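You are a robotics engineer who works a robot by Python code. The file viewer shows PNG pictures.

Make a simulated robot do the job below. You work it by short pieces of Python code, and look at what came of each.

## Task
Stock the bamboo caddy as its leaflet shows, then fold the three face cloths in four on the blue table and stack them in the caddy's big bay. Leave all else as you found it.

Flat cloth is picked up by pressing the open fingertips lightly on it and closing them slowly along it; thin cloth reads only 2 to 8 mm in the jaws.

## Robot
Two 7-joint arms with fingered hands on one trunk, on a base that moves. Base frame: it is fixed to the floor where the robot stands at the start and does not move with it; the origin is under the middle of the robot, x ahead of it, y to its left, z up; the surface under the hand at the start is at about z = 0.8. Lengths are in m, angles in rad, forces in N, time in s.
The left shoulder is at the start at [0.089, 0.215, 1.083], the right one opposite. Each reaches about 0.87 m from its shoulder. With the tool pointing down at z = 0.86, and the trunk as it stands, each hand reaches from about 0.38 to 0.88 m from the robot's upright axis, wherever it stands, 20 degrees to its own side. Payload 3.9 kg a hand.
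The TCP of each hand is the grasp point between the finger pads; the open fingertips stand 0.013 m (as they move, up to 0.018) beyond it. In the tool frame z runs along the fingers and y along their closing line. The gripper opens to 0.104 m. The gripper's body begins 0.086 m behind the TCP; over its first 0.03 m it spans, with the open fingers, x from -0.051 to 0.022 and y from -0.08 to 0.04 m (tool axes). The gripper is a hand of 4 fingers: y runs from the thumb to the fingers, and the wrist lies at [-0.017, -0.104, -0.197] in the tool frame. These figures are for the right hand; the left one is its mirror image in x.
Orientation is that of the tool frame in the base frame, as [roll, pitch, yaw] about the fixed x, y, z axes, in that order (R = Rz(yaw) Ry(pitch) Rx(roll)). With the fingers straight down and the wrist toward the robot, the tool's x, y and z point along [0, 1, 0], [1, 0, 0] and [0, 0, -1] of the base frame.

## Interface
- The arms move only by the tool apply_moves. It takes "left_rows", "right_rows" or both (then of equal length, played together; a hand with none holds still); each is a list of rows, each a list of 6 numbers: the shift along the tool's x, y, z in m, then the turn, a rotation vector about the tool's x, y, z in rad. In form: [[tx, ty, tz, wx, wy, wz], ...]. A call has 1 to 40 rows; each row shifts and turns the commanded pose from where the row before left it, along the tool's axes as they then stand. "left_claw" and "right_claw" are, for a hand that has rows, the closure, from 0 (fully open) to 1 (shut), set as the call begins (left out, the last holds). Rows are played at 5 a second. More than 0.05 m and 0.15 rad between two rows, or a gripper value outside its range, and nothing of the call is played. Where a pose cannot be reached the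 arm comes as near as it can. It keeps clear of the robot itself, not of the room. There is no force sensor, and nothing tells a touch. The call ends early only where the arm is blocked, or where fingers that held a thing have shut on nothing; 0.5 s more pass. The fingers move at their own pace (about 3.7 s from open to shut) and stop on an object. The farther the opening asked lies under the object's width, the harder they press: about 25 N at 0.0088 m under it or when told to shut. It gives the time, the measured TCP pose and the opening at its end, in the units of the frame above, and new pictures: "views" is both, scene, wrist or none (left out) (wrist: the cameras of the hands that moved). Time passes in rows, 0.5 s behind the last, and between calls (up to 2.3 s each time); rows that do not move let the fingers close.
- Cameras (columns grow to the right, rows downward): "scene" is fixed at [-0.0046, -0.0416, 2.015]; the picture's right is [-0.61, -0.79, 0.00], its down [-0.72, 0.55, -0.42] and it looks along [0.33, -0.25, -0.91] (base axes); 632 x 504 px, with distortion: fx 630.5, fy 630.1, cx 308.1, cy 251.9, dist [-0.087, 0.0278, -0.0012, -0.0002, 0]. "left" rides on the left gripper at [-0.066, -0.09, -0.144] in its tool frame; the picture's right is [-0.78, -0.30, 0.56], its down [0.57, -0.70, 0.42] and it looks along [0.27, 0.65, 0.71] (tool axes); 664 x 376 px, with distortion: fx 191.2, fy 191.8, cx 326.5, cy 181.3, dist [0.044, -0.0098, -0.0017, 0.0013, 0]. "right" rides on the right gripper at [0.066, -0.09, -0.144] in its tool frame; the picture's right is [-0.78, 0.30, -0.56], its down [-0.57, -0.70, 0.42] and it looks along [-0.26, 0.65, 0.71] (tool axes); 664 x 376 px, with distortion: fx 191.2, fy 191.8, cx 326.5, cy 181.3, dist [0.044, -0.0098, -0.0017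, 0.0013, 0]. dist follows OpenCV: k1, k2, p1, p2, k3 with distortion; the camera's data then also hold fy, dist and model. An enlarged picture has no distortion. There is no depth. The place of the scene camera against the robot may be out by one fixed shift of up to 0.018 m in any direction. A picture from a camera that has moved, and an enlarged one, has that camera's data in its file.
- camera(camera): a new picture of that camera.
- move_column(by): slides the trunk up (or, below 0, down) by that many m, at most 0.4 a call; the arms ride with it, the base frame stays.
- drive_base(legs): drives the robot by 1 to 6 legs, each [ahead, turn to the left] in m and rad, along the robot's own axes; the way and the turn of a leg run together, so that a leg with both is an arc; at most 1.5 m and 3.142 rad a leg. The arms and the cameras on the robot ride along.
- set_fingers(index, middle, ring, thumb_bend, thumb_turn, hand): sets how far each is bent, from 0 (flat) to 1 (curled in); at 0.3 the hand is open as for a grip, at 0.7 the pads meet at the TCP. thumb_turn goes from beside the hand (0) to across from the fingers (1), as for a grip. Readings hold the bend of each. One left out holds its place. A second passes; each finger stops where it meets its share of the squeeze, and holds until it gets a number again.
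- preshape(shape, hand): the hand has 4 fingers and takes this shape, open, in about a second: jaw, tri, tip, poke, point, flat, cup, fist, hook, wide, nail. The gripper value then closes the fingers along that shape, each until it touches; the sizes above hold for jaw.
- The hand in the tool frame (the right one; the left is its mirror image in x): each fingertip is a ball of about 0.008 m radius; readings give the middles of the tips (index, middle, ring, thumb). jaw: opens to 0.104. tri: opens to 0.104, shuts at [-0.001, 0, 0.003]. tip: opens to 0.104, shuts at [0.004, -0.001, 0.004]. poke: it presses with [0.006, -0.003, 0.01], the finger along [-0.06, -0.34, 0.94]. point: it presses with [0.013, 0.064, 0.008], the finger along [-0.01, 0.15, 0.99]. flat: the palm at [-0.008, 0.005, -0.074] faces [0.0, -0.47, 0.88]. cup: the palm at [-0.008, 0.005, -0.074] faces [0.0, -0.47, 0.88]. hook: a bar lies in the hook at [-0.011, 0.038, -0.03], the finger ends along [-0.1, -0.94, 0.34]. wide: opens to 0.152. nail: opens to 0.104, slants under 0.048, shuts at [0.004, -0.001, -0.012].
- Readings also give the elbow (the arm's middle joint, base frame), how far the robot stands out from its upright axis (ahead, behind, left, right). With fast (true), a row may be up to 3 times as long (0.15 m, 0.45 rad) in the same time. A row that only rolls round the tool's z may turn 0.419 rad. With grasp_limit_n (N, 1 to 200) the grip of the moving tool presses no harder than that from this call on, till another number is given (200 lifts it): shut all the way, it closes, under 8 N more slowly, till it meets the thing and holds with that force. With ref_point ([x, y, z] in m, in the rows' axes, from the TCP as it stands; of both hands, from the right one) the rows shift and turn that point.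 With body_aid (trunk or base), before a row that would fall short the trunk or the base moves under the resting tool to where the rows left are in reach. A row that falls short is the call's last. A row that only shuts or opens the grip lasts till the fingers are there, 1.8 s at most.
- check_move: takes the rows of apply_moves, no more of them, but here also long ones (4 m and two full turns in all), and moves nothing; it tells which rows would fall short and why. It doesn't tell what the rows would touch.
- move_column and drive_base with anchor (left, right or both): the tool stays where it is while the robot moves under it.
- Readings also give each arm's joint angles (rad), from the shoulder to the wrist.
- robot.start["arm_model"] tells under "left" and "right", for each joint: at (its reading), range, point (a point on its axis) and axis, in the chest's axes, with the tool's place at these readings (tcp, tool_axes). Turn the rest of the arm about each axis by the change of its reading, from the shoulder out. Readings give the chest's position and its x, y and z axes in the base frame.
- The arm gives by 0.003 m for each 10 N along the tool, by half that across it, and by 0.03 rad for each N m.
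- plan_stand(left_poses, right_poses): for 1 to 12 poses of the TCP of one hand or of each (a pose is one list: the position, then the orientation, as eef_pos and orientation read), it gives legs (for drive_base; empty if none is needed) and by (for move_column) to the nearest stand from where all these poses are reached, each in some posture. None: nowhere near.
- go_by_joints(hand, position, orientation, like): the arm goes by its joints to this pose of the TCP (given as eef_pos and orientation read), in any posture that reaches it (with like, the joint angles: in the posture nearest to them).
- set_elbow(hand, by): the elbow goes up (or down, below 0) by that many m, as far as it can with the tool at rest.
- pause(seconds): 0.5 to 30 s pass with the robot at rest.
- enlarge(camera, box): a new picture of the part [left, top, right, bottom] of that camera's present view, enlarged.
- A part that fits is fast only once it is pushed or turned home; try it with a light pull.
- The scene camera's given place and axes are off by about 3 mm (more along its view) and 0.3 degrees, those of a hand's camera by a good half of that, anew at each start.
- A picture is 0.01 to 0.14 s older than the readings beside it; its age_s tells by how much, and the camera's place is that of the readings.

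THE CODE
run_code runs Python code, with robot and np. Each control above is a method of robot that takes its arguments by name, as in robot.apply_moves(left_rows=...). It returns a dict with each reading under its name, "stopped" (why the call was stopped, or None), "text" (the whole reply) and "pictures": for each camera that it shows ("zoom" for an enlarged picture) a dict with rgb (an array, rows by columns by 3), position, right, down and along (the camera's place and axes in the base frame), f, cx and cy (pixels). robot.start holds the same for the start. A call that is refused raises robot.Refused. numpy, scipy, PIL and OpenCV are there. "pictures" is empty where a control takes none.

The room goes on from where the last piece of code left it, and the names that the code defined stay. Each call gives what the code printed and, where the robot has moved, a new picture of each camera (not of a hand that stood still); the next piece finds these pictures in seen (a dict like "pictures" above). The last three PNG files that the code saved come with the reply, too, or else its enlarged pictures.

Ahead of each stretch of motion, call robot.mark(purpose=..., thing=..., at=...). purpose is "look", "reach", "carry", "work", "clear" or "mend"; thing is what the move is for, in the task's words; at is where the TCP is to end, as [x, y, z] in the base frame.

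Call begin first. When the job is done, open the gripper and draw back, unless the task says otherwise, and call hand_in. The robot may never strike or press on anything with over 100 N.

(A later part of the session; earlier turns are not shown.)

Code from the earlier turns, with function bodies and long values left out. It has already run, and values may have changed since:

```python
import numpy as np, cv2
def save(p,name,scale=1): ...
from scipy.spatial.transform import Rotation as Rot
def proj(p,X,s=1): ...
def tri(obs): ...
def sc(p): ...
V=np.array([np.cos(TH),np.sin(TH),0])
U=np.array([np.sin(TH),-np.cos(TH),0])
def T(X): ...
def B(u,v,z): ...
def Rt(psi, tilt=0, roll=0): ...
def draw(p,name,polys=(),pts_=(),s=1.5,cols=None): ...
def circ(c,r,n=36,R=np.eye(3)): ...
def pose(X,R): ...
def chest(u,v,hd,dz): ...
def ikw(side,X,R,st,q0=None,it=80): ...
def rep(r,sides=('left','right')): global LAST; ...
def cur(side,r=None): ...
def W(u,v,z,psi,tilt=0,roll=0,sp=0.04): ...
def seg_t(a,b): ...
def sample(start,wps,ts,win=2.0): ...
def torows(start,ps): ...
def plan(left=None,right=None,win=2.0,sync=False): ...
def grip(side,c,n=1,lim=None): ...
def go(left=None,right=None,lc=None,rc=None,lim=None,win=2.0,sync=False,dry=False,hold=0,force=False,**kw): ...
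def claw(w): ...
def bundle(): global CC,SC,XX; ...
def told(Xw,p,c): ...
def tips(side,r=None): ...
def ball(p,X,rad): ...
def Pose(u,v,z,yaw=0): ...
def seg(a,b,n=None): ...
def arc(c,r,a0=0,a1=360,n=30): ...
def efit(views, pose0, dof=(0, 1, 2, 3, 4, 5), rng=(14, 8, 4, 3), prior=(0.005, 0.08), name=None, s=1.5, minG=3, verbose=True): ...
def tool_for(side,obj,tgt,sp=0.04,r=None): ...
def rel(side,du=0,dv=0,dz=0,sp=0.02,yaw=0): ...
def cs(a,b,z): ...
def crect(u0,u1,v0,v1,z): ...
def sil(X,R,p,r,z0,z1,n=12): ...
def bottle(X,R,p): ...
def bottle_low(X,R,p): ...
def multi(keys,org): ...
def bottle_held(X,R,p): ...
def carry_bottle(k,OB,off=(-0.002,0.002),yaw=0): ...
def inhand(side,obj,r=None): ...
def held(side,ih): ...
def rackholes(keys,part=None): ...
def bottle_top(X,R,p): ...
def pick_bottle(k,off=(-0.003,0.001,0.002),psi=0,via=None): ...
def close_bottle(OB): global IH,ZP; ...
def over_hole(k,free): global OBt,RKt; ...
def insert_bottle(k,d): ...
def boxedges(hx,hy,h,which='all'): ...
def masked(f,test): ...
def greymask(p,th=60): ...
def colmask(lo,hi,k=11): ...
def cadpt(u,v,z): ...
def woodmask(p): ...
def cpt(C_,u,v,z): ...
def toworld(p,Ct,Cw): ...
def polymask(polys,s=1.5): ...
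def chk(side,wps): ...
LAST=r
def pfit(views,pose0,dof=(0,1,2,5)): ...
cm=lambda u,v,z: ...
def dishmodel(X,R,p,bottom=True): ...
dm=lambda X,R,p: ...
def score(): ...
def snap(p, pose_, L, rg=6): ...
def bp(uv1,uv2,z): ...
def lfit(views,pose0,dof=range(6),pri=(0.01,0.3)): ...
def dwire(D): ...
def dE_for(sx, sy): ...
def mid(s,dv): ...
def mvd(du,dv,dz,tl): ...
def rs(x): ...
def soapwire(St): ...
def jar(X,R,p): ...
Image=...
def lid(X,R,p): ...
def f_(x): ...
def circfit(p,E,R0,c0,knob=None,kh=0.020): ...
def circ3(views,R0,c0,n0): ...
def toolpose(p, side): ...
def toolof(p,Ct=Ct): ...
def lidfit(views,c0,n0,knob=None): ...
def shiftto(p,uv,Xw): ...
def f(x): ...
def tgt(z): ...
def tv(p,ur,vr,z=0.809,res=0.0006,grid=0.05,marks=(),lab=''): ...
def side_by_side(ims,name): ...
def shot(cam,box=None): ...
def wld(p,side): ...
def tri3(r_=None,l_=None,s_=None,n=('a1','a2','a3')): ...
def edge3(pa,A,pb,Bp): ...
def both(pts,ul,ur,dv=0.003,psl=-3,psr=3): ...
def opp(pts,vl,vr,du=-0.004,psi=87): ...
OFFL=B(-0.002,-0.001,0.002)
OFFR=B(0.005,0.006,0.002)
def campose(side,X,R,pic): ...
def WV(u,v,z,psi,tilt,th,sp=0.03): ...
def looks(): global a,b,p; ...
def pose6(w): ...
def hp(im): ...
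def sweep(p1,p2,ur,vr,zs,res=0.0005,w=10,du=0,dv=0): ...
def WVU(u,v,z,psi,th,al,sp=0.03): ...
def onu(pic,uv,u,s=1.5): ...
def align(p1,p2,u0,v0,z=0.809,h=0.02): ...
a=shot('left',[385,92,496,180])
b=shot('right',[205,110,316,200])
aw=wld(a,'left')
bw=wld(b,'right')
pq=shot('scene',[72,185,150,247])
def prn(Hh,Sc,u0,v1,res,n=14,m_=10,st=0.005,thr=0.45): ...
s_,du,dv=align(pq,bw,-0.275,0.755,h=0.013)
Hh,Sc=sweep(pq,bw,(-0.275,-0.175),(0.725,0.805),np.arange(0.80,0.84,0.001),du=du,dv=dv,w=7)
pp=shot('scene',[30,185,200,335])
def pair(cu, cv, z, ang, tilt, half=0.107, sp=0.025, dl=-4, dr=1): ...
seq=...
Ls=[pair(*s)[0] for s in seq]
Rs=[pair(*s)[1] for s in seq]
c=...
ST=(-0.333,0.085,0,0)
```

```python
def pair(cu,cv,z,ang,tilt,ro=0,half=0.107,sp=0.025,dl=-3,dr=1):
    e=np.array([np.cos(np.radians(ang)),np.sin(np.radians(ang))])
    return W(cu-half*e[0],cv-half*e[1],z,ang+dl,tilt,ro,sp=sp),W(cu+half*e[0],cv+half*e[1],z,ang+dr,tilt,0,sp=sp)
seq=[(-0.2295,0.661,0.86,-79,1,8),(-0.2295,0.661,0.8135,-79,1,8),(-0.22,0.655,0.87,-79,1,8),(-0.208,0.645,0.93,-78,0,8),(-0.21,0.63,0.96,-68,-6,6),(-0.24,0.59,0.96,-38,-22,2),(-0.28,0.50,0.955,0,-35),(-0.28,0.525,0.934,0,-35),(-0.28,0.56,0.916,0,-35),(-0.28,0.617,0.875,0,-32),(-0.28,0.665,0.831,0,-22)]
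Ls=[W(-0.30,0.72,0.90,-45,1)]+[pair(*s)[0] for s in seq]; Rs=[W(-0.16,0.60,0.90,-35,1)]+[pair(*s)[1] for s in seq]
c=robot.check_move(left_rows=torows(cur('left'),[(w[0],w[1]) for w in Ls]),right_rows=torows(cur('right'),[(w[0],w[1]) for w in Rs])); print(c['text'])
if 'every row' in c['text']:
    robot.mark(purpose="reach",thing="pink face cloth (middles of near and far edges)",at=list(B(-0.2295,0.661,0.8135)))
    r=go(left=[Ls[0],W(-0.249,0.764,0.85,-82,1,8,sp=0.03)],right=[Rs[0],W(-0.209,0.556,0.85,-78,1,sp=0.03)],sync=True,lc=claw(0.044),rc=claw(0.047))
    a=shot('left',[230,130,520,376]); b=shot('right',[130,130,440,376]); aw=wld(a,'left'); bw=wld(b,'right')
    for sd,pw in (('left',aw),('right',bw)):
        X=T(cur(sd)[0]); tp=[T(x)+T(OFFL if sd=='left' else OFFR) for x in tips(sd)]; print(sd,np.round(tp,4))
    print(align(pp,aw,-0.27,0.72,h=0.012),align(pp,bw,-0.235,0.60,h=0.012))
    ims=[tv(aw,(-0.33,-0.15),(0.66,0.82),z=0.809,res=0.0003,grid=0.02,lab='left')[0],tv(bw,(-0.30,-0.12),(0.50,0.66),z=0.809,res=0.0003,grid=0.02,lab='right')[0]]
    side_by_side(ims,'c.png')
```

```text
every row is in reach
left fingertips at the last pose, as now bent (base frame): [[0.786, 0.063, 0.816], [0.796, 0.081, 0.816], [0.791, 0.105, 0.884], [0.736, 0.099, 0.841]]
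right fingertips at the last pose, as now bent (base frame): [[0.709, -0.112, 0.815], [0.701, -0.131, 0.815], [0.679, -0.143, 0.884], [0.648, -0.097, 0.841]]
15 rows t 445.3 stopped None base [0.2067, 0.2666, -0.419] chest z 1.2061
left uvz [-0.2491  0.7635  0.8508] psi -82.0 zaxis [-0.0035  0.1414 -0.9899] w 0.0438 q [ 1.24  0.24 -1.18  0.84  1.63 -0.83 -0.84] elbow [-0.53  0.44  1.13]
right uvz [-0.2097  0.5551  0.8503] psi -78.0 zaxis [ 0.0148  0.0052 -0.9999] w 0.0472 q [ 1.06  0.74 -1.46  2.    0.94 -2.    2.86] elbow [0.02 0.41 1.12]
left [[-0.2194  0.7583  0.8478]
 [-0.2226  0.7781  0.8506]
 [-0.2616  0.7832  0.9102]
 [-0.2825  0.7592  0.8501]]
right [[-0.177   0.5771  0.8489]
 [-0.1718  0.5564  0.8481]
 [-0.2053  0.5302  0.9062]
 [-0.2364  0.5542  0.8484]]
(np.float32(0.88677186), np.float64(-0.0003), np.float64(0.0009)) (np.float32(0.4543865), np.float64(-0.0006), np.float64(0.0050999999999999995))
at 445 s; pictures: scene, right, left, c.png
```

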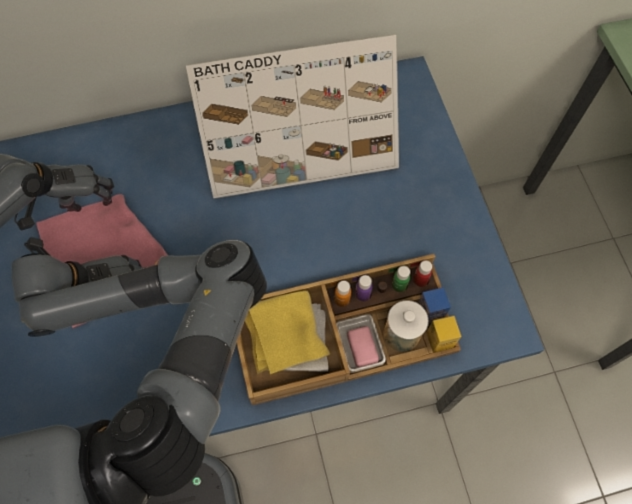

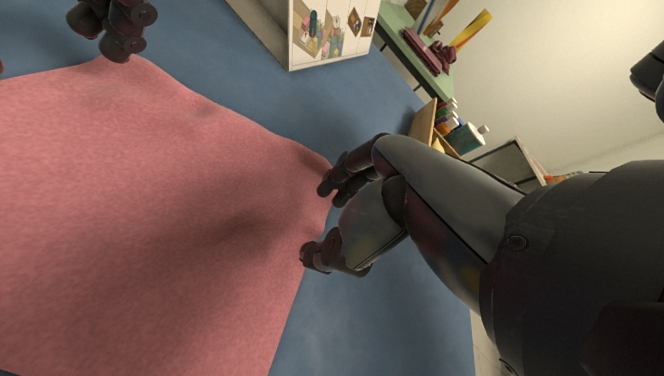

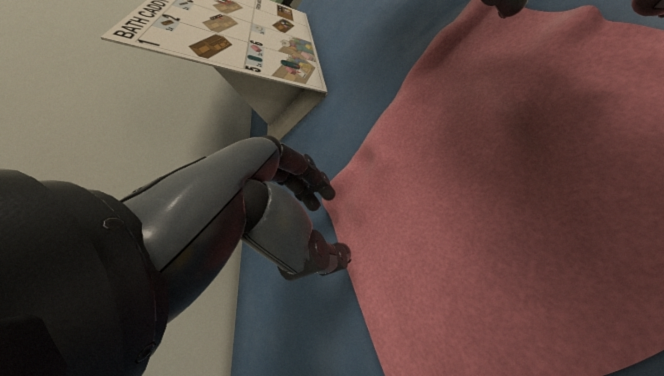

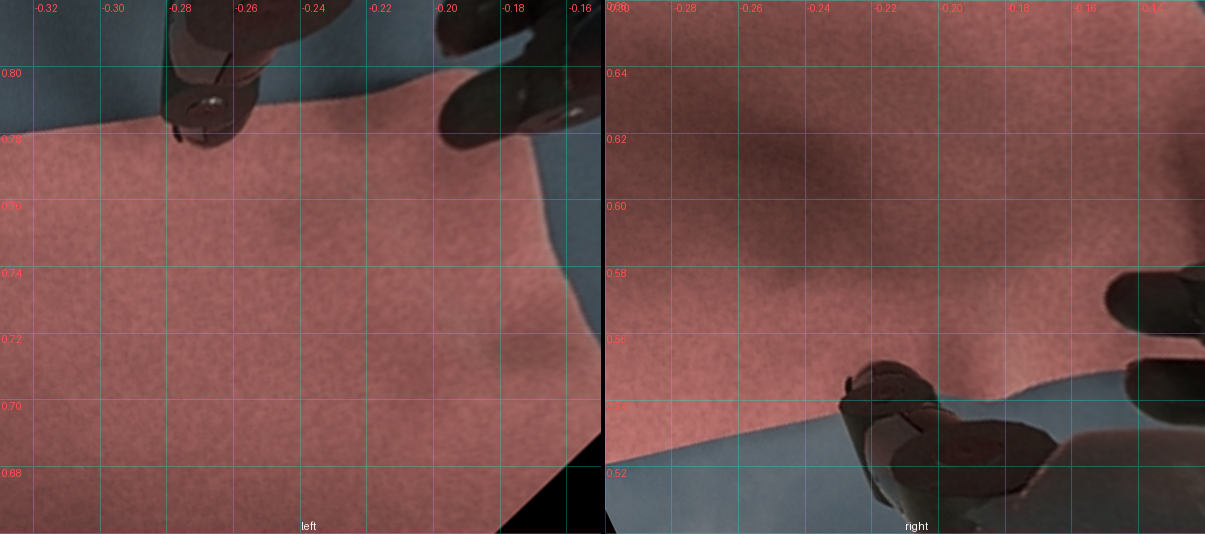

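```python
r=go(left=[W(-0.2505,0.768,0.8135,-82,1,8,sp=0.009)],right=[W(-0.2095,0.555,0.8135,-78,1,sp=0.009)],sync=True)
robot.mark(purpose="work",thing="pink face cloth (first fold)",at=list(B(-0.208,0.645,0.955)))
r=robot.apply_moves(left_rows=[[0.]*6]*10,right_rows=[[0.]*6]*10,left_claw=1.0,right_claw=1.0); rep(r); print(r['left_fingertips'],r['right_fingertips'])
sq=[(-0.22,0.655,0.87,-79,1,8,0.109,0.018),(-0.206,0.645,0.925,-78,0,8,0.109,0.02),(-0.205,0.635,0.96,-74,-3,7,0.109,0.02)]
r=go(left=[pair(*s)[0] for s in sq],right=[pair(*s)[1] for s in sq],sync=True); print(r['left_fingertips'],r['right_fingertips'])
a=shot('left',[230,0,664,376]); b=shot('right',[0,0,440,376]); save(a,'a.png',1.3); save(b,'b.png',1.3)
pp=shot('scene',[30,150,220,320]); save(pp,'s.png',1.5)
```

```text
7 rows t 447.0 stopped None base [0.2067, 0.2666, -0.419] chest z 1.2064
left uvz [-0.2494  0.7681  0.8181] psi -81.9 zaxis [ 0.0037  0.1445 -0.9895] w 0.0438 q [ 1.24  0.08 -1.11  0.55  1.68 -0.83 -1.05] elbow [-0.49  0.44  1.12]
right uvz [-0.2097  0.5545  0.8146] psi -77.9 zaxis [ 0.0144  0.0072 -0.9999] w 0.0468 q [ 1.02  0.7  -1.51  1.92  0.88 -1.94  2.85] elbow [0.01 0.41 1.1 ]
t 451.5 stopped None base [0.2067, 0.2666, -0.419] chest z 1.2062
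left uvz [-0.2486  0.7684  0.8182] psi -81.9 zaxis [ 0.0006  0.1461 -0.9893] w 0.0 q [ 1.24  0.08 -1.11  0.54  1.68 -0.83 -1.04] elbow [-0.49  0.44  1.12]
right uvz [-0.2094  0.5547  0.816 ] psi -78.0 zaxis [ 0.0226 -0.0024 -0.9997] w 0.0 q [ 1.02  0.7  -1.5   1.92  0.89 -1.95  2.85] elbow [0.01 0.41 1.1 ]
[[-0.008, 0.0091, 0.0035], [0.0107, 0.0053, 0.0047], [0.0301, -0.0053, -0.0642], [-0.0005, -0.0075, 0.0045]] [[0.0073, 0.0007, 0.0035], [-0.0107, 0.0038, 0.0046], [-0.0302, -0.0049, -0.0641], [-0.0022, -0.0165, 0.0032]]
10 rows t 454.4 stopped None base [0.2067, 0.2666, -0.419] chest z 1.2115
left uvz [-0.2368  0.7407  0.9551] psi -77.2 zaxis [-0.0832  0.101  -0.9914] w 0.0 q [ 1.4   0.4  -1.25  1.17  1.56 -0.93 -0.42] elbow [-0.57  0.46  1.19]
right uvz [-0.1747  0.5303  0.9572] psi -73.1 zaxis [-0.0527 -0.0108 -0.9986] w 0.0 q [ 1.37  1.08 -1.51  2.35  1.24 -1.88  2.84] elbow [0.07 0.39 1.24]
[[-0.0073, 0.0084, 0.0031], [0.0105, -0.0035, 0.0019], [0.0301, -0.0053, -0.0642], [-0.0005, -0.0001, 0.0015]] [[0.0071, 0.0003, 0.0034], [-0.011, 0.003, 0.0055], [-0.0302, -0.0049, -0.0641], [-0.0022, -0.0165, 0.0032]]
at 455 s; pictures: scene, right, left, a.png, b.png, s.png
```

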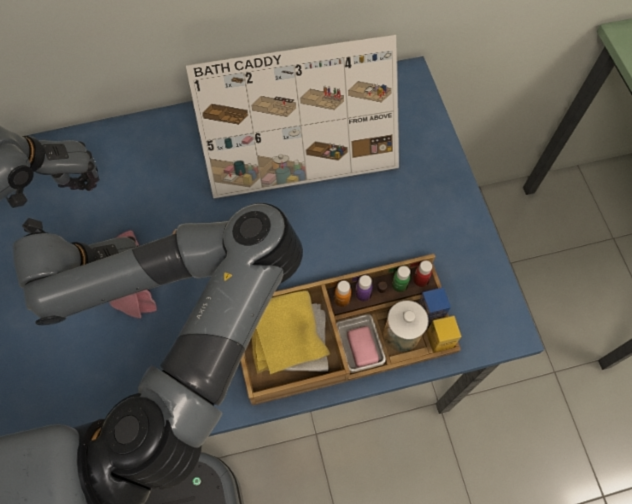

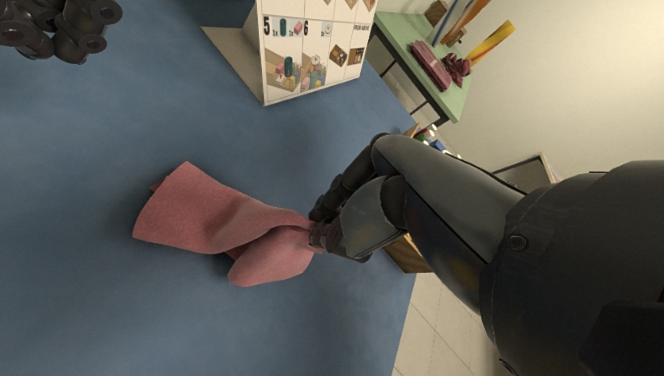

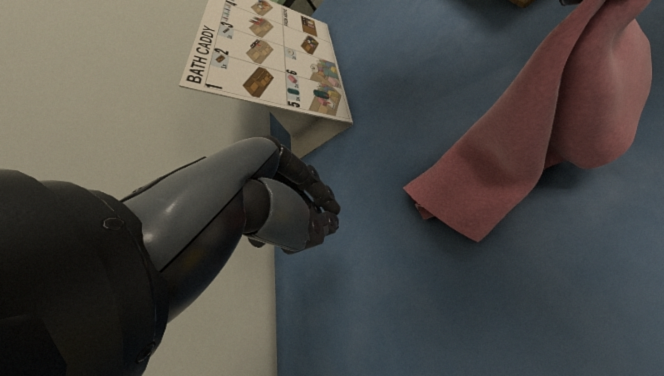

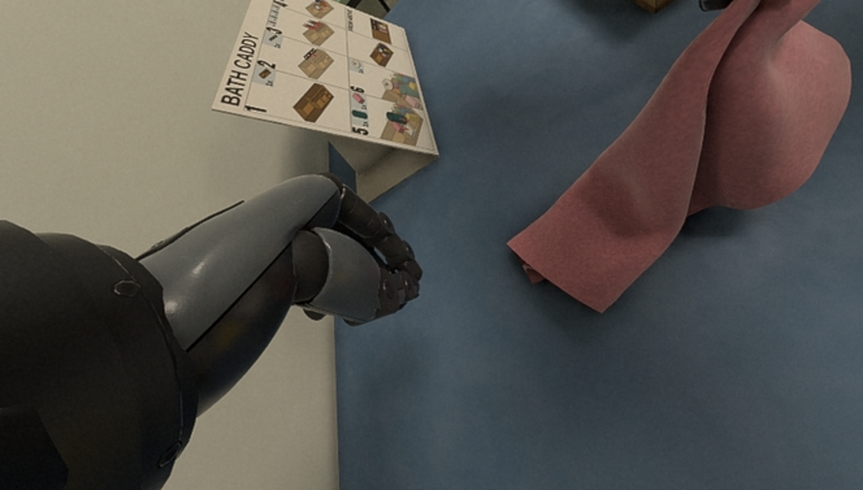

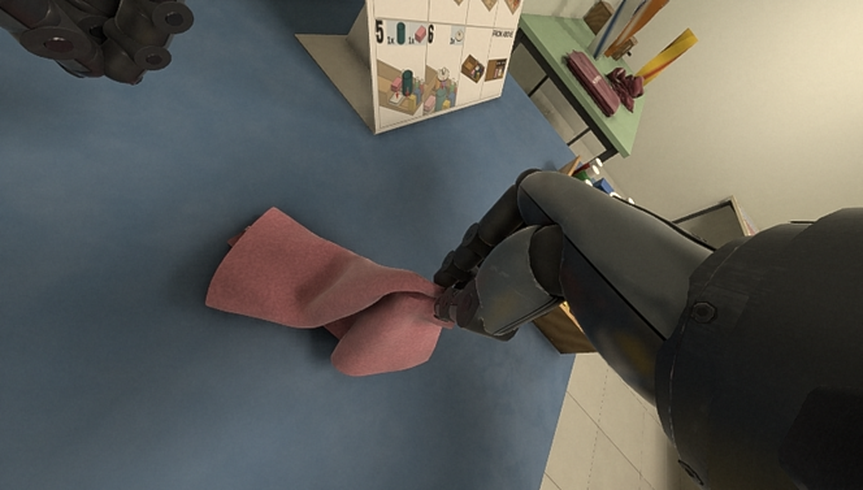

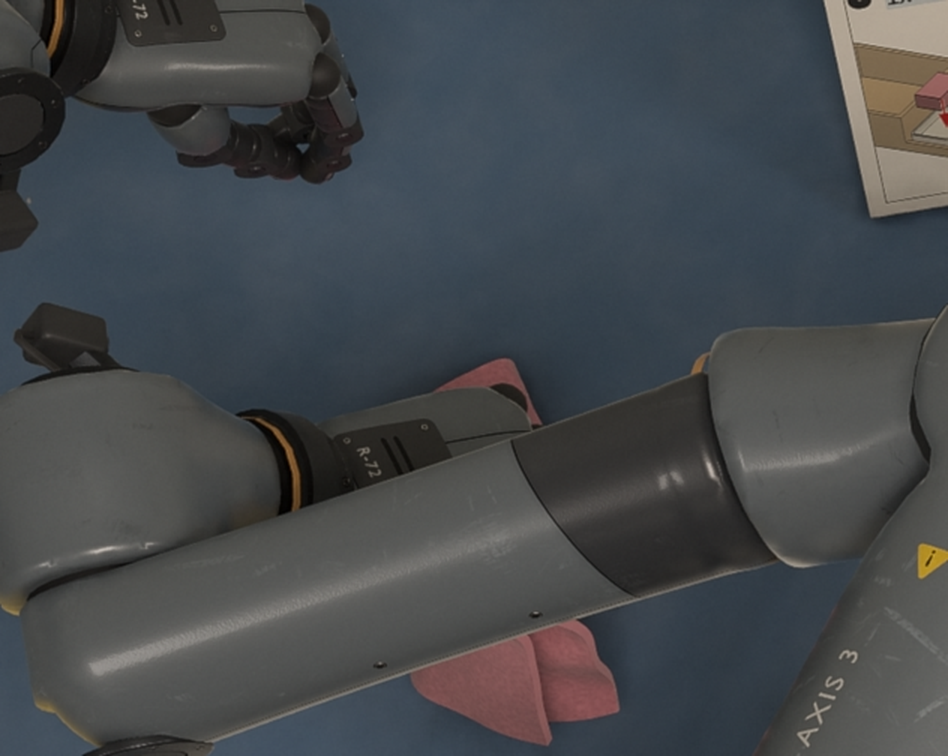

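```python
a=shot('left',[390,0,664,255]); b=shot('right',[120,145,340,300]); aw=wld(a,'left'); bw=wld(b,'right')
def sv(p,name,s=1.5,g=1.4):
    im=np.clip(p['rgb'].astype(float)*g,0,255).astype(np.uint8); Image.fromarray(im).resize((int(im.shape[1]*s),int(im.shape[0]*s)),Image.LANCZOS).save(name)
sv(a,'a.png',1.5,1.7); sv(b,'b.png',1.5,1.3)
a2=shot('left',[395,160,506,250]); sv(a2,'a2.png',1.5,1.9)
```

```text
at 456 s; pictures: a.png, b.png, a2.png
```

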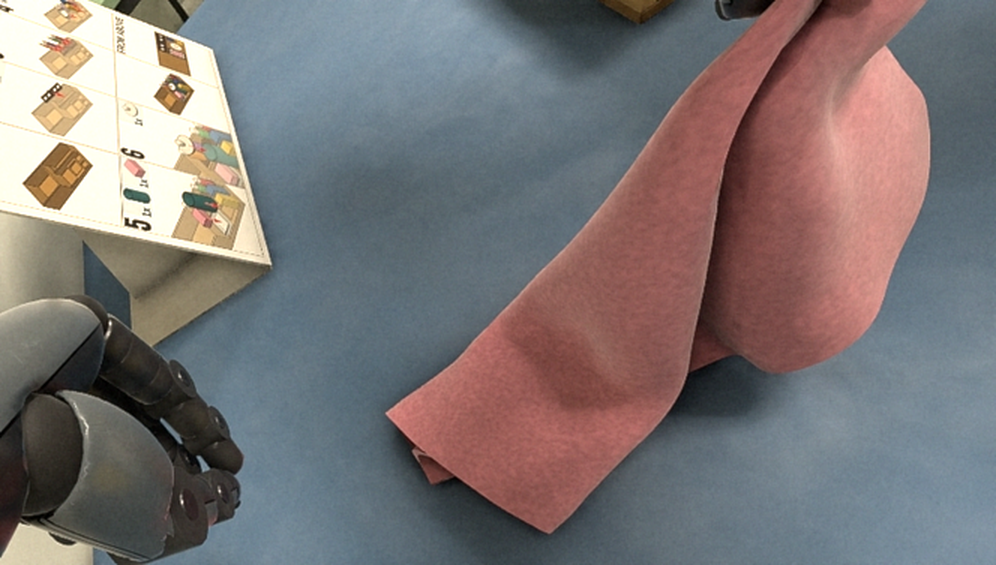

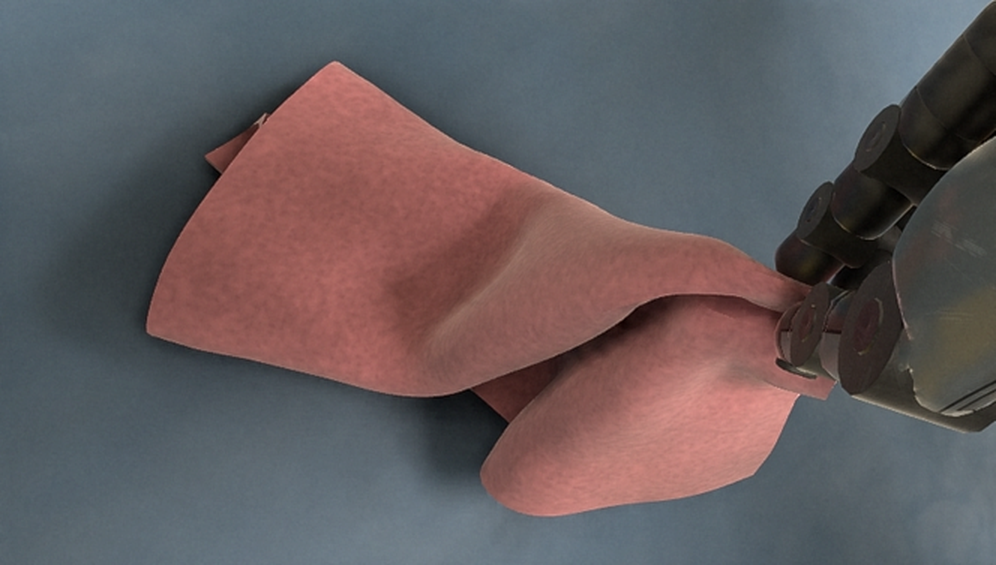

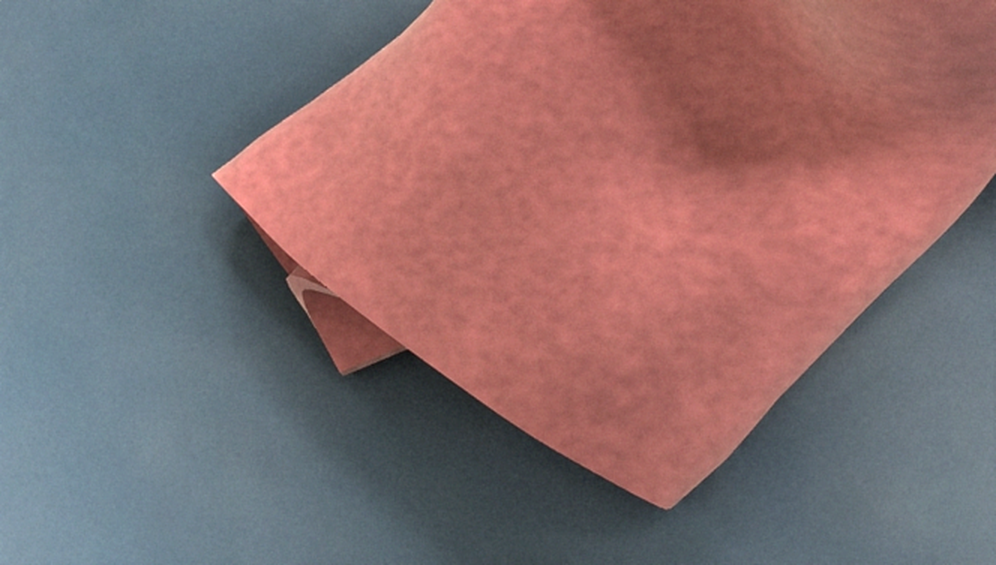

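```python
def WL(u,v,z,psi,lean,tilt=0,sp=0.03):
    # lean>0: the wrist goes to the hand's left, the fingers point right
    y=np.cos(np.radians(psi))*V-np.sin(np.radians(psi))*U
    return (B(u,v,z),Rot.from_rotvec(y*np.radians(-lean)).as_matrix()@Rt(psi,tilt,0),sp)
k=dict(left=[WL(-0.33,0.72,0.97,-50,15),WL(-0.39,0.65,0.97,-15,40),WL(-0.38,0.56,0.97,10,55)],right=[WL(-0.185,0.56,1.07,-62,10),WL(-0.19,0.58,1.15,-25,28),WL(-0.19,0.60,1.17,10,42)],sync=True)
print(T(k['left'][-1][1][:,2]),T(k['right'][-1][1][:,2]))
go(**k,dry=True)
# the later grasp and swing
Lx=k['left']+[WL(-0.21,0.595,0.94,10,60),WL(-0.31,0.56,0.96,6,35),WL(-0.387,0.52,0.98,-3,0,-20),W(-0.387,0.50,0.955,-3,-35)]
Rx=k['right']+[k['right'][-1],WL(-0.18,0.57,1.10,6,25),WL(-0.173,0.52,0.98,1,0,-20),W(-0.173,0.50,0.955,1,-35)]
print(robot.check_move(left_rows=torows(cur('left'),[(w[0],w[1]) for w in Lx]),right_rows=torows(cur('right'),[(w[0],w[1]) for w in Rx]))['text'])
```

```text
[ 0.8067  0.1422 -0.5736] [ 0.659   0.1162 -0.7431]
17 rows; CHECK: every row is in reach
left fingertips at the last pose, as now bent (base frame): [[0.676, 0.11, 0.974], [0.668, 0.125, 0.96], [0.677, 0.188, 0.981], [0.664, 0.12, 0.971]]
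right fingertips at the last pose, as now bent (base frame): [[0.628, -0.067, 1.163], [0.627, -0.082, 1.174], [0.627, -0.049, 1.238], [0.61, -0.069, 1.169]]
every row is in reach
left fingertips at the last pose, as now bent (base frame): [[0.617, 0.141, 0.945], [0.619, 0.161, 0.952], [0.656, 0.164, 1.008], [0.612, 0.151, 0.956]]
right fingertips at the last pose, as now bent (base frame): [[0.529, -0.037, 0.953], [0.523, -0.054, 0.95], [0.546, -0.085, 1.011], [0.513, -0.04, 0.962]]
at 456 s; pictures: scene
```

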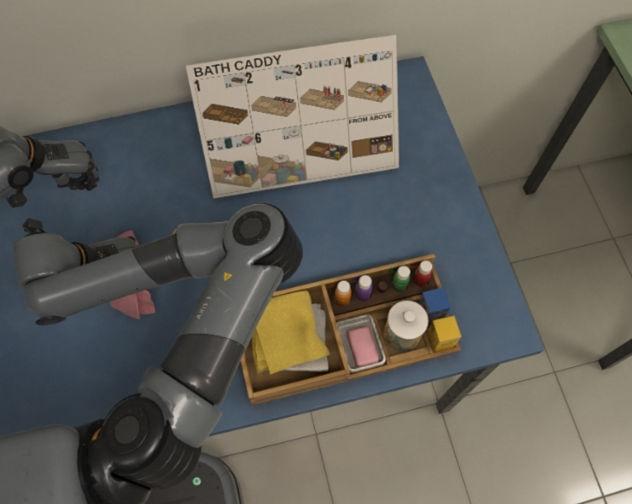

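```python
robot.mark(purpose="mend",thing="pink face cloth (slipped from the left pinch)",at=list(B(-0.19,0.60,1.17)))
r=go(**k,lc=claw(0.06)); print(r['right_fingertips'])
r=robot.pause(seconds=1.0)
a=shot('left',[300,0,664,300]); b=shot('right',[150,100,480,376]); aw=wld(a,'left'); bw=wld(b,'right')
sv(a,'a.png',1.5,1.5); sv(b,'b.png',1.5,1.2)
pp=shot('scene',[30,150,220,320]); save(pp,'s.png',1.5)
```

```text
17 rows t 459.6 stopped None base [0.2067, 0.2666, -0.419] chest z 1.211
left uvz [-0.3804  0.5595  0.9702] psi 10.2 zaxis [ 0.8071  0.1466 -0.5719] w 0.06 q [ 0.1   1.02 -0.74  2.37  0.13 -0.63  1.9 ] elbow [-0.79  0.2   1.04]
right uvz [-0.1903  0.6006  1.1698] psi 10.0 zaxis [ 0.6573  0.1125 -0.7452] w 0.0 q [ 2.2   1.13 -1.85  2.31  1.22 -1.58  1.14] elbow [0.03 0.35 1.41]
[[0.0064, 0.0005, 0.0048], [-0.0108, 0.0022, 0.0049], [-0.0302, -0.0049, -0.0641], [-0.001, -0.0166, 0.0036]]
at 462 s; pictures: scene, right, left, a.png, b.png, s.png
```

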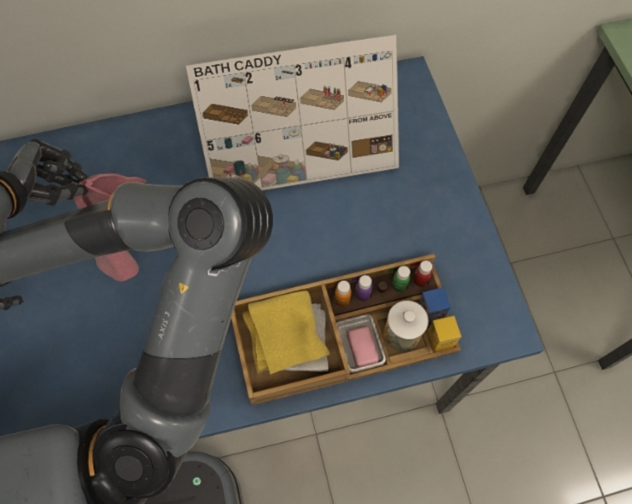

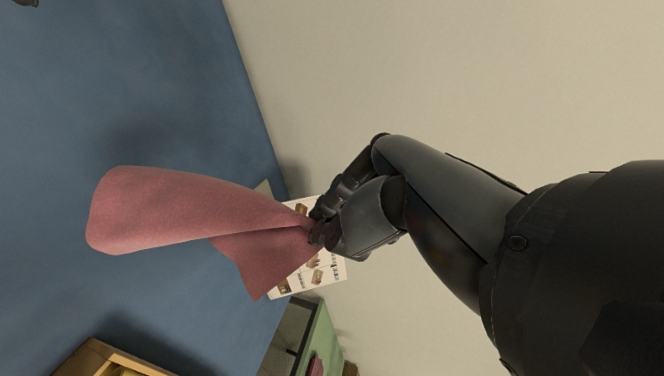

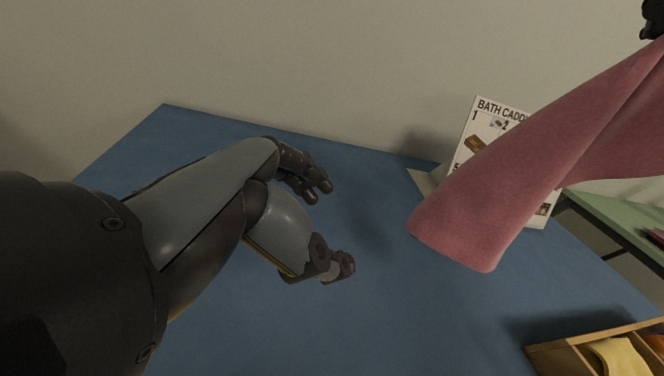

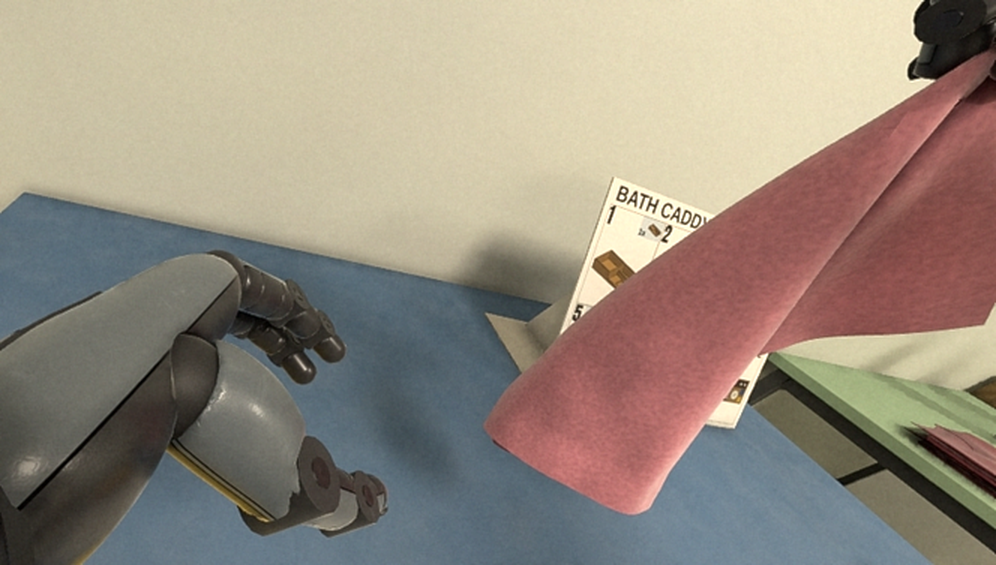

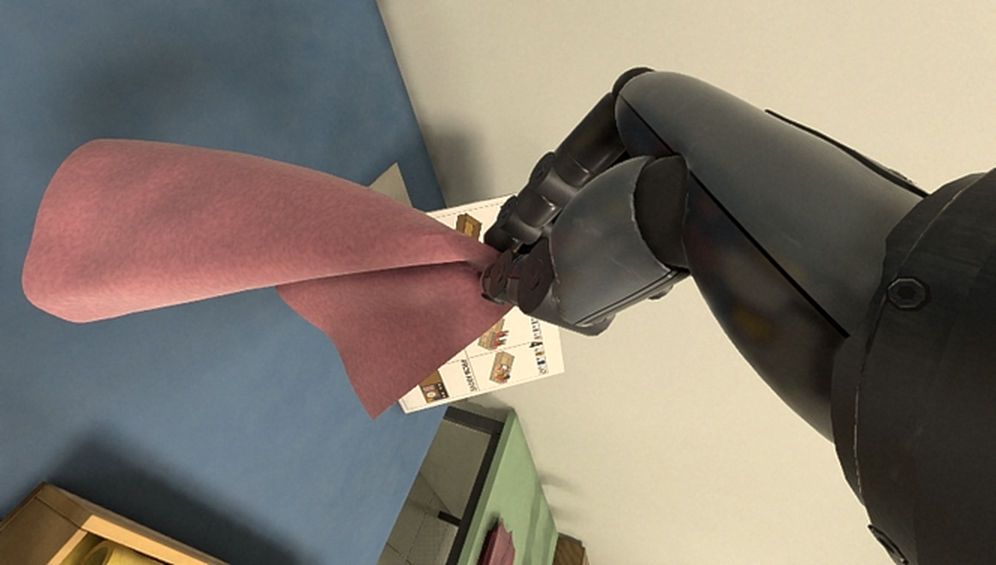

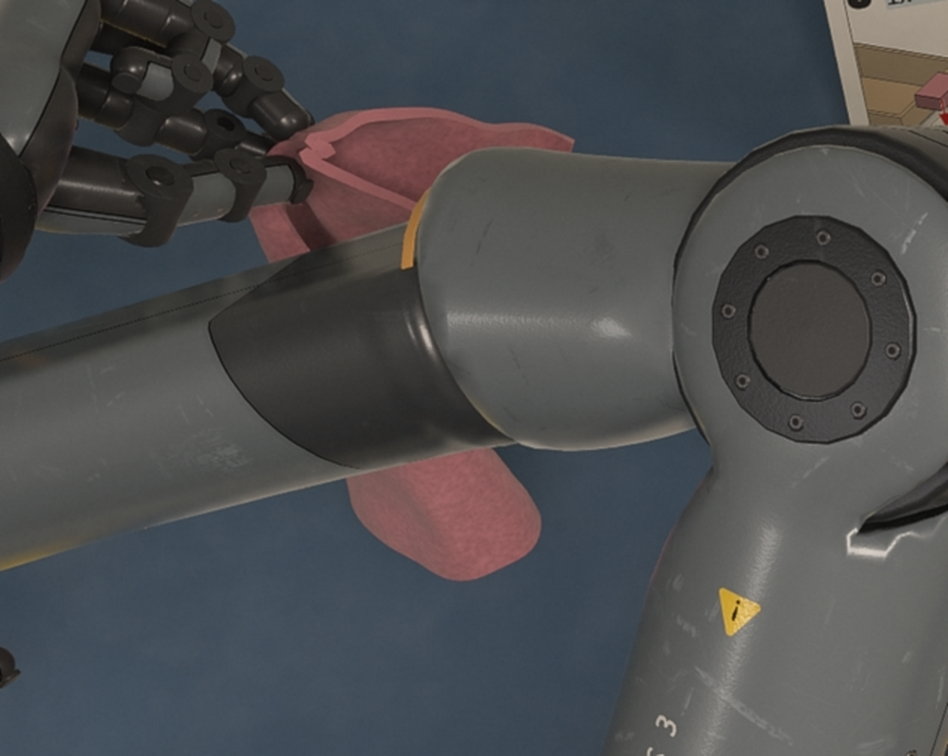

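```python
a=shot('left',[395,150,545,285]); b=shot('right',[75,150,215,270]); aw=wld(a,'left'); bw=wld(b,'right')
ps=shot('scene',[80,235,160,299])
sv(a,'a.png',1.5,1.7); sv(b,'b.png',1.5,1.3); sv(ps,'s.png',1.2,1.4)
print(T(aw['position']),T(bw['position']))
```

```text
[-0.4443  0.4551  1.109 ] [-0.3118  0.4933  1.2365]
at 462 s; pictures: a.png, b.png, s.png
```

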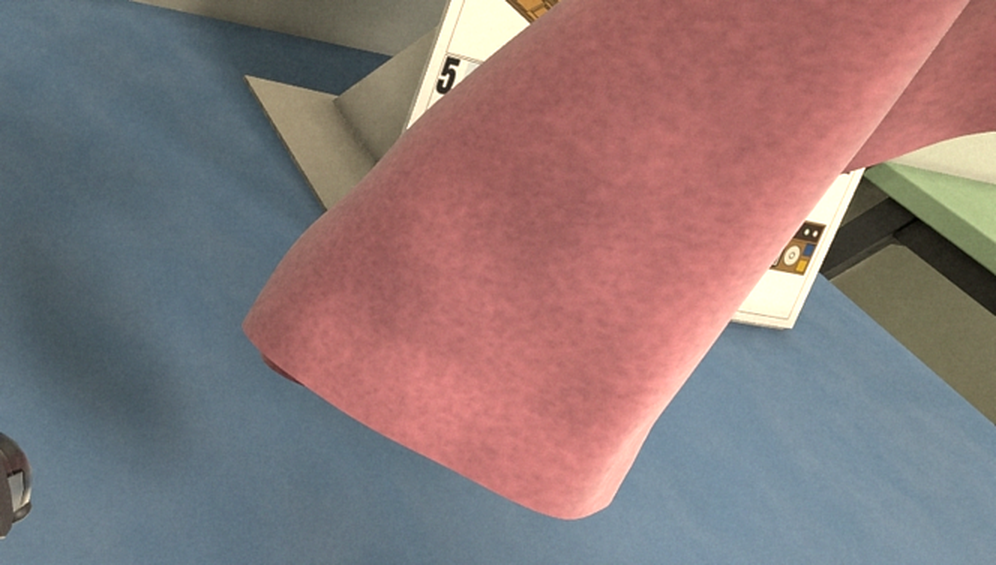

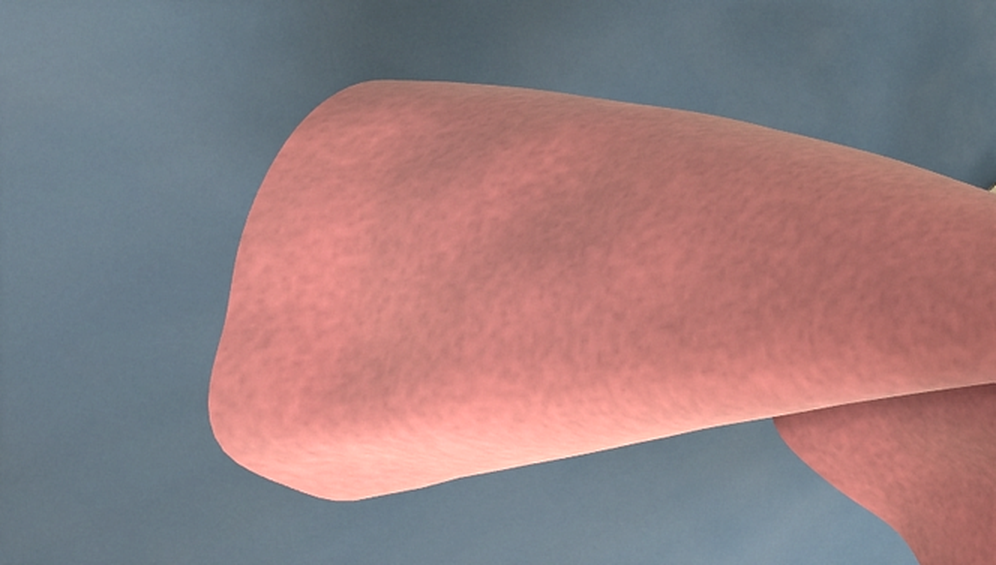

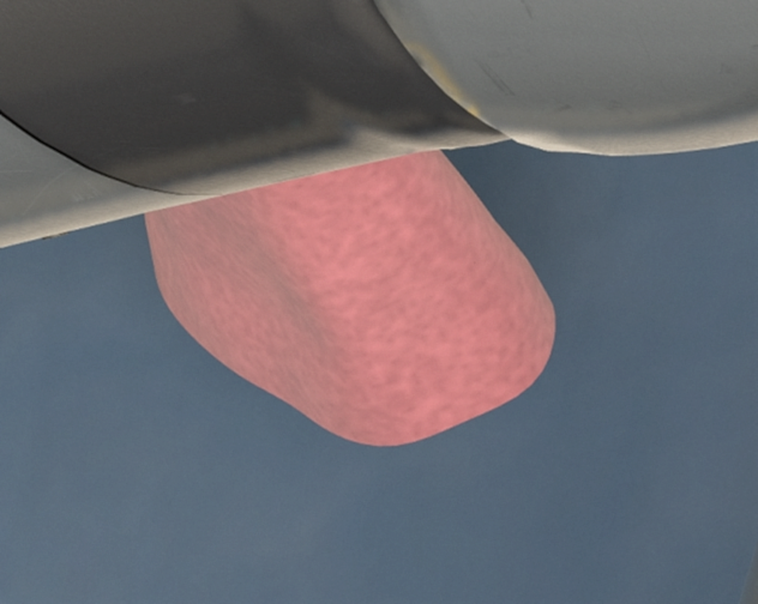

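```python
def ortho(p,O,e1,e2,r1,r2,res):
    s=np.arange(r1[0],r1[1],res); t=np.arange(r2[1],r2[0],-res); S1,T1=np.meshgrid(s,t)
    P=O+S1.ravel()[:,None]*e1+T1.ravel()[:,None]*e2
    u=proj(p,P).reshape(*S1.shape,2).astype(np.float32)
    return cv2.remap(p['rgb'],u[...,0],u[...,1],cv2.INTER_CUBIC)
for o in ([(aw,(245,325),1.5),(bw,(385,80),1.5)],[(aw,(565,518),1.5),(bw,(215,430),1.5)],[(aw,(565,518),1.5),(ps,(380,445),1.2)],[(bw,(215,430),1.5),(ps,(370,443),1.2)],[(bw,(340,500),1.5),(ps,(520,400),1.2)],[(bw,(300,125),1.5),(ps,(175,315),1.2)]):
    X,e=tri(o); print(T(X),e)
```

```text
[-0.2315  0.5994  0.9171] [0.0011, 0.0011]
[-0.1919  0.5214  0.9518] [0.0045, 0.0045]
[-0.1883  0.5187  0.9506] [0.0012, 0.0012]
[-0.1909  0.5252  0.9448] [0.0016, 0.0016]
[-0.1612  0.5283  0.9444] [0.0023, 0.0023]
[-0.2323  0.5776  0.9171] [0.0035, 0.0035]
at 462 s; pictures: none, as the robot has not moved
```

```python
Pa=B(-0.2335,0.59,0.918); Pb=B(-0.193,0.524,0.947); Ap=B(-0.195,0.60,1.16)
e1=(Pb-Pa)/np.linalg.norm(Pb-Pa); e2=Ap-Pa; e2-=e1*(e2@e1); e2/=np.linalg.norm(e2); n=np.cross(e1,e2)
print(T(e1),T(e2),T(n))
res=0.0004
ds=np.arange(-0.02,0.021,0.001); S_=[]
for d in ds:
    A=hp(ortho(aw,Pa+d*n,e1,e2,(-0.02,0.10),(-0.01,0.11),res)); Bq=hp(ortho(bw,Pa+d*n,e1,e2,(-0.02,0.10),(-0.01,0.11),res))
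    f=lambda x: cv2.GaussianBlur(x,(0,0),12); S_.append(f(A*Bq)/np.sqrt(f(A*A)*f(Bq*Bq)+1e-6))
S_=np.array(S_); print(np.round(ds[S_.argmax(0)][25::25,25::25]*1000)); print(np.round(S_.max(0)[25::25,25::25],1))
oa=ortho(aw,Pa,e1,e2,(-0.02,0.10),(-0.01,0.11),res); ob=ortho(bw,Pa,e1,e2,(-0.02,0.10),(-0.01,0.11),res)
# flat template: s along the far edge from the far-left corner, t inward; seen from above with the far edge at the bottom
C0=B(-0.381,0.769,0.809); f1=np.cos(np.radians(7.5))*U+np.sin(np.radians(7.5))*V; f2=np.cross(f1,[0,0,1.0])
pf=ortho(pq,C0,-f1,f2,(-0.21,-0.03),(-0.01,0.11),res)
def enh(im): 
    h=hp(im); return np.clip(128+h*25,0,255).astype(np.uint8)
side_by_side([Image.fromarray(enh(x)).convert('RGB').resize((x.shape[1]*3//2,x.shape[0]*3//2)) for x in (oa,ob,pf)],'c.png')
Hf=hp(pf)
for nm,o in (('L',oa),('R',ob)):
  Ho=hp(o)
  for s0,t0 in ((0.02,0.025),(0.045,0.025),(0.03,0.05),(0.06,0.03)):
    best=(0,)
    for ang in range(-40,41,4):
        for sx in (0.9,1.0,1.1):
            c=((s0+0.02)/res,(0.11-t0)/res); M=cv2.getRotationMatrix2D(c,ang,1.0); M[0]*=sx; M[:,2]+=np.array([40,40])-M@np.array([c[0],c[1],1])
            t_=cv2.warpAffine(Ho,M,(80,80)); R_=cv2.matchTemplate(Hf,t_,cv2.TM_CCOEFF_NORMED); i,j=np.unravel_index(R_.argmax(),R_.shape)
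            if R_.max()>best[0]: best=(round(float(R_.max()),2),ang,sx,round(0.21-(j+40)*res,4),round(0.11-(i+40)*res,4))
    print(nm,s0,t0,best)
```

```text
[ 0.4898 -0.7982  0.3507] [-0.0372  0.3828  0.9231] [-0.871  -0.4652  0.1578]
[[ 13.  15.  17.  15.   5. -18.  -5.  -3. -19.  16.   1.]
 [-20. -19. -20.   4.   3.  -6.   6.  20. -17. -20.  -6.]
 [ -4. -16. -10. -20.  20.   8.  -6.  13.  13.  11.  11.]
 [ -8. -10. -10. -10. -14.   7.  11.   3.  14.   8.  10.]
 [ -9.  -9. -12. -10.   6.  -9.  10. -20.  14.  17. -11.]
 [-16. -14. -13.  -4.   8.  -3.  12. -18.  -2.   8. -13.]
 [-14. -14. -13.  -2.   8.   7.  16. -11. -16.   6. -15.]
 [-13. -13. -13.   7.  13.   1.  18.  17. -13.   1. -17.]
 [ -9. -10. -13.  15.  10. -12.  -3.  16.  16.  13. -17.]
 [ -6.  -6.   0.   6. -11.   1.   1.   9.  10.   5.  14.]
 [ -6.   4.   5.   6.   5.   4.   1.  -1.  -2.  13.  13.]]
[[0.1 0.4 0.4 0.1 0.1 0.2 0.2 0.2 0.2 0.2 0.4]
 [0.1 0.1 0.2 0.1 0.1 0.2 0.1 0.2 0.2 0.1 0.4]
 [0.1 0.2 0.3 0.3 0.2 0.1 0.2 0.2 0.2 0.2 0.4]
 [0.1 0.3 0.7 0.6 0.2 0.2 0.3 0.2 0.3 0.3 0.3]
 [0.1 0.1 0.3 0.2 0.2 0.1 0.3 0.1 0.2 0.3 0.6]
 [0.2 0.4 0.4 0.2 0.2 0.2 0.2 0.2 0.2 0.3 0.7]
 [0.6 0.7 0.4 0.1 0.3 0.1 0.2 0.2 0.2 0.3 0.7]
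 [0.8 0.7 0.2 0.2 0.2 0.2 0.2 0.2 0.2 0.2 0.8]
 [0.7 0.6 0.1 0.3 0.1 0.2 0.4 0.2 0.2 0.2 0.6]
 [0.6 0.4 0.1 0.4 0.2 0.2 0.2 0.2 0.2 0.2 0.2]
 [0.3 0.2 0.5 0.6 0.8 0.6 0.6 0.6 0.4 0.1 0. ]]
L 0.02 0.025 (0.26, -20, 1.1, np.float64(0.1424), np.float64(0.0648))
L 0.045 0.025 (0.27, -16, 1.1, np.float64(0.06), np.float64(0.0872))
L 0.03 0.05 (0.27, 24, 1.1, np.float64(0.1896), np.float64(0.062))
L 0.06 0.03 (0.36, 0, 0.9, np.float64(0.1676), np.float64(0.026))
R 0.02 0.025 (0.64, 24, 0.9, np.float64(0.1244), np.float64(0.0884))
R 0.045 0.025 (0.28, 8, 1.1, np.float64(0.194), np.float64(0.006))
R 0.03 0.05 (0.48, -28, 0.9, np.float64(0.1284), np.float64(0.0572))
R 0.06 0.03 (0.28, 40, 0.9, np.float64(0.1124), np.float64(0.0784))
at 462 s; pictures: c.png
```

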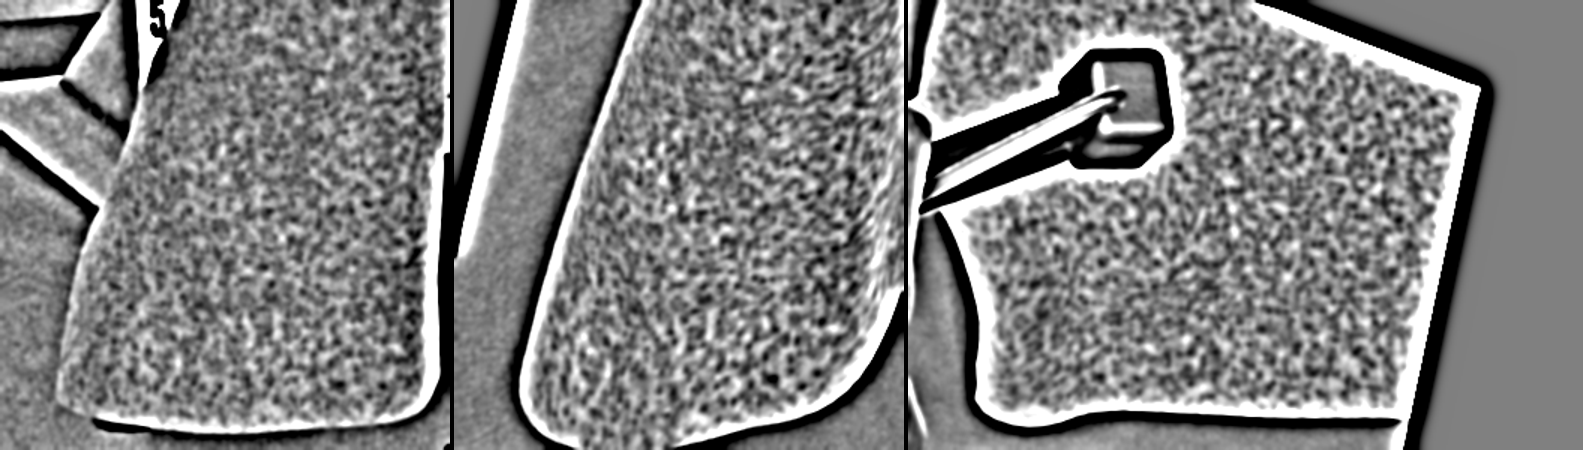

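```python
def hpm(im,er=9):
    g=im.astype(np.float32); mk=((g[...,0]>1.25*g[...,2])&(g[...,0]>1.3*g[...,1])).astype(np.uint8); mk=cv2.erode(mk,np.ones((er,er),np.uint8)).astype(np.float32)
    l=np.log(g.sum(2)+5); bl=lambda x,s: cv2.GaussianBlur(x*mk,(0,0),s)/(cv2.GaussianBlur(mk,(0,0),s)+1e-4)
    h=(bl(l,1.5)-bl(l,6))*mk; sd=np.sqrt(bl(h*h,15))+1e-4
    return (h/sd*mk).astype(np.float32)
pf=ortho(pq,C0,-f1,f2,(-0.21,-0.03),(-0.02,0.11),res); Hf=hpm(pf)
def findit(Ho,c,hs=32):
    best=(0,)
    for ang in range(-36,37,4):
        for sx in (0.8,0.9,1.0,1.12,1.25):
            for sy in (0.88,1.0,1.13):
              for sh in (-0.2,0,0.2):
                A=np.array([[np.cos(np.radians(ang)),np.sin(np.radians(ang))],[-np.sin(np.radians(ang)),np.cos(np.radians(ang))]])@np.array([[sx,sh],[0,sy]])
                M=np.c_[A,np.array([hs,hs])-A@np.array(c)]
                t_=cv2.warpAffine(Ho,M,(2*hs,2*hs)); R_=cv2.matchTemplate(Hf,t_,cv2.TM_CCORR)/(np.sqrt((t_*t_).sum())*2*hs); i,j=np.unravel_index(R_.argmax(),R_.shape)
                if R_.max()>best[0]: best=(round(float(R_.max()),2),ang,sx,sy,sh,round(float(0.21-(j+hs)*res),4),round(float(0.11-(i+hs)*res),4))
    return best
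Ho=hpm(oa)
for s0,t0 in ((0.03,0.02),(0.05,0.02),(0.07,0.02),(0.07,0.045)):
    print('L',s0,t0,findit(Ho,((s0+0.02)/res,(0.11-t0)/res)))
# near face from the scene camera
Pc=B(-0.188,0.519,0.950); Pd=B(-0.160,0.527,0.945)
g1=(Pd-Pc)/np.linalg.norm(Pd-Pc); g2=Ap-Pc; g2-=g1*(g2@g1); g2/=np.linalg.norm(g2)
oc=ortho(ps,Pc,g1,g2,(-0.03,0.06),(-0.01,0.11),res); Hc=hpm(oc)
for s0,t0 in ((0.012,0.018),(0.012,0.04)):
    print('S',s0,t0,findit(Hc,((s0+0.03)/res,(0.11-t0)/res)))
side_by_side([Image.fromarray(np.clip(128+x*50,0,255).astype(np.uint8)).convert('RGB').resize((x.shape[1]*3//2,x.shape[0]*3//2)) for x in (Ho,Hc,Hf)],'c.png')
```

```text
L 0.03 0.02 (0.37, 20, 1.12, 1.0, 0.2, 0.09, 0.0116)
L 0.05 0.02 (0.59, 12, 0.9, 0.88, -0.2, 0.1768, 0.0164)
L 0.07 0.02 (0.57, 0, 0.9, 0.88, 0, 0.1592, 0.0196)
L 0.07 0.045 (0.67, -8, 0.9, 1.0, 0.2, 0.1592, 0.0408)
S 0.012 0.018 (0.68, -4, 0.9, 1.0, 0, 0.1296, 0.0176)
S 0.012 0.04 (0.55, 0, 0.8, 1.0, 0, 0.1272, 0.0388)
at 462 s; pictures: c.png
```

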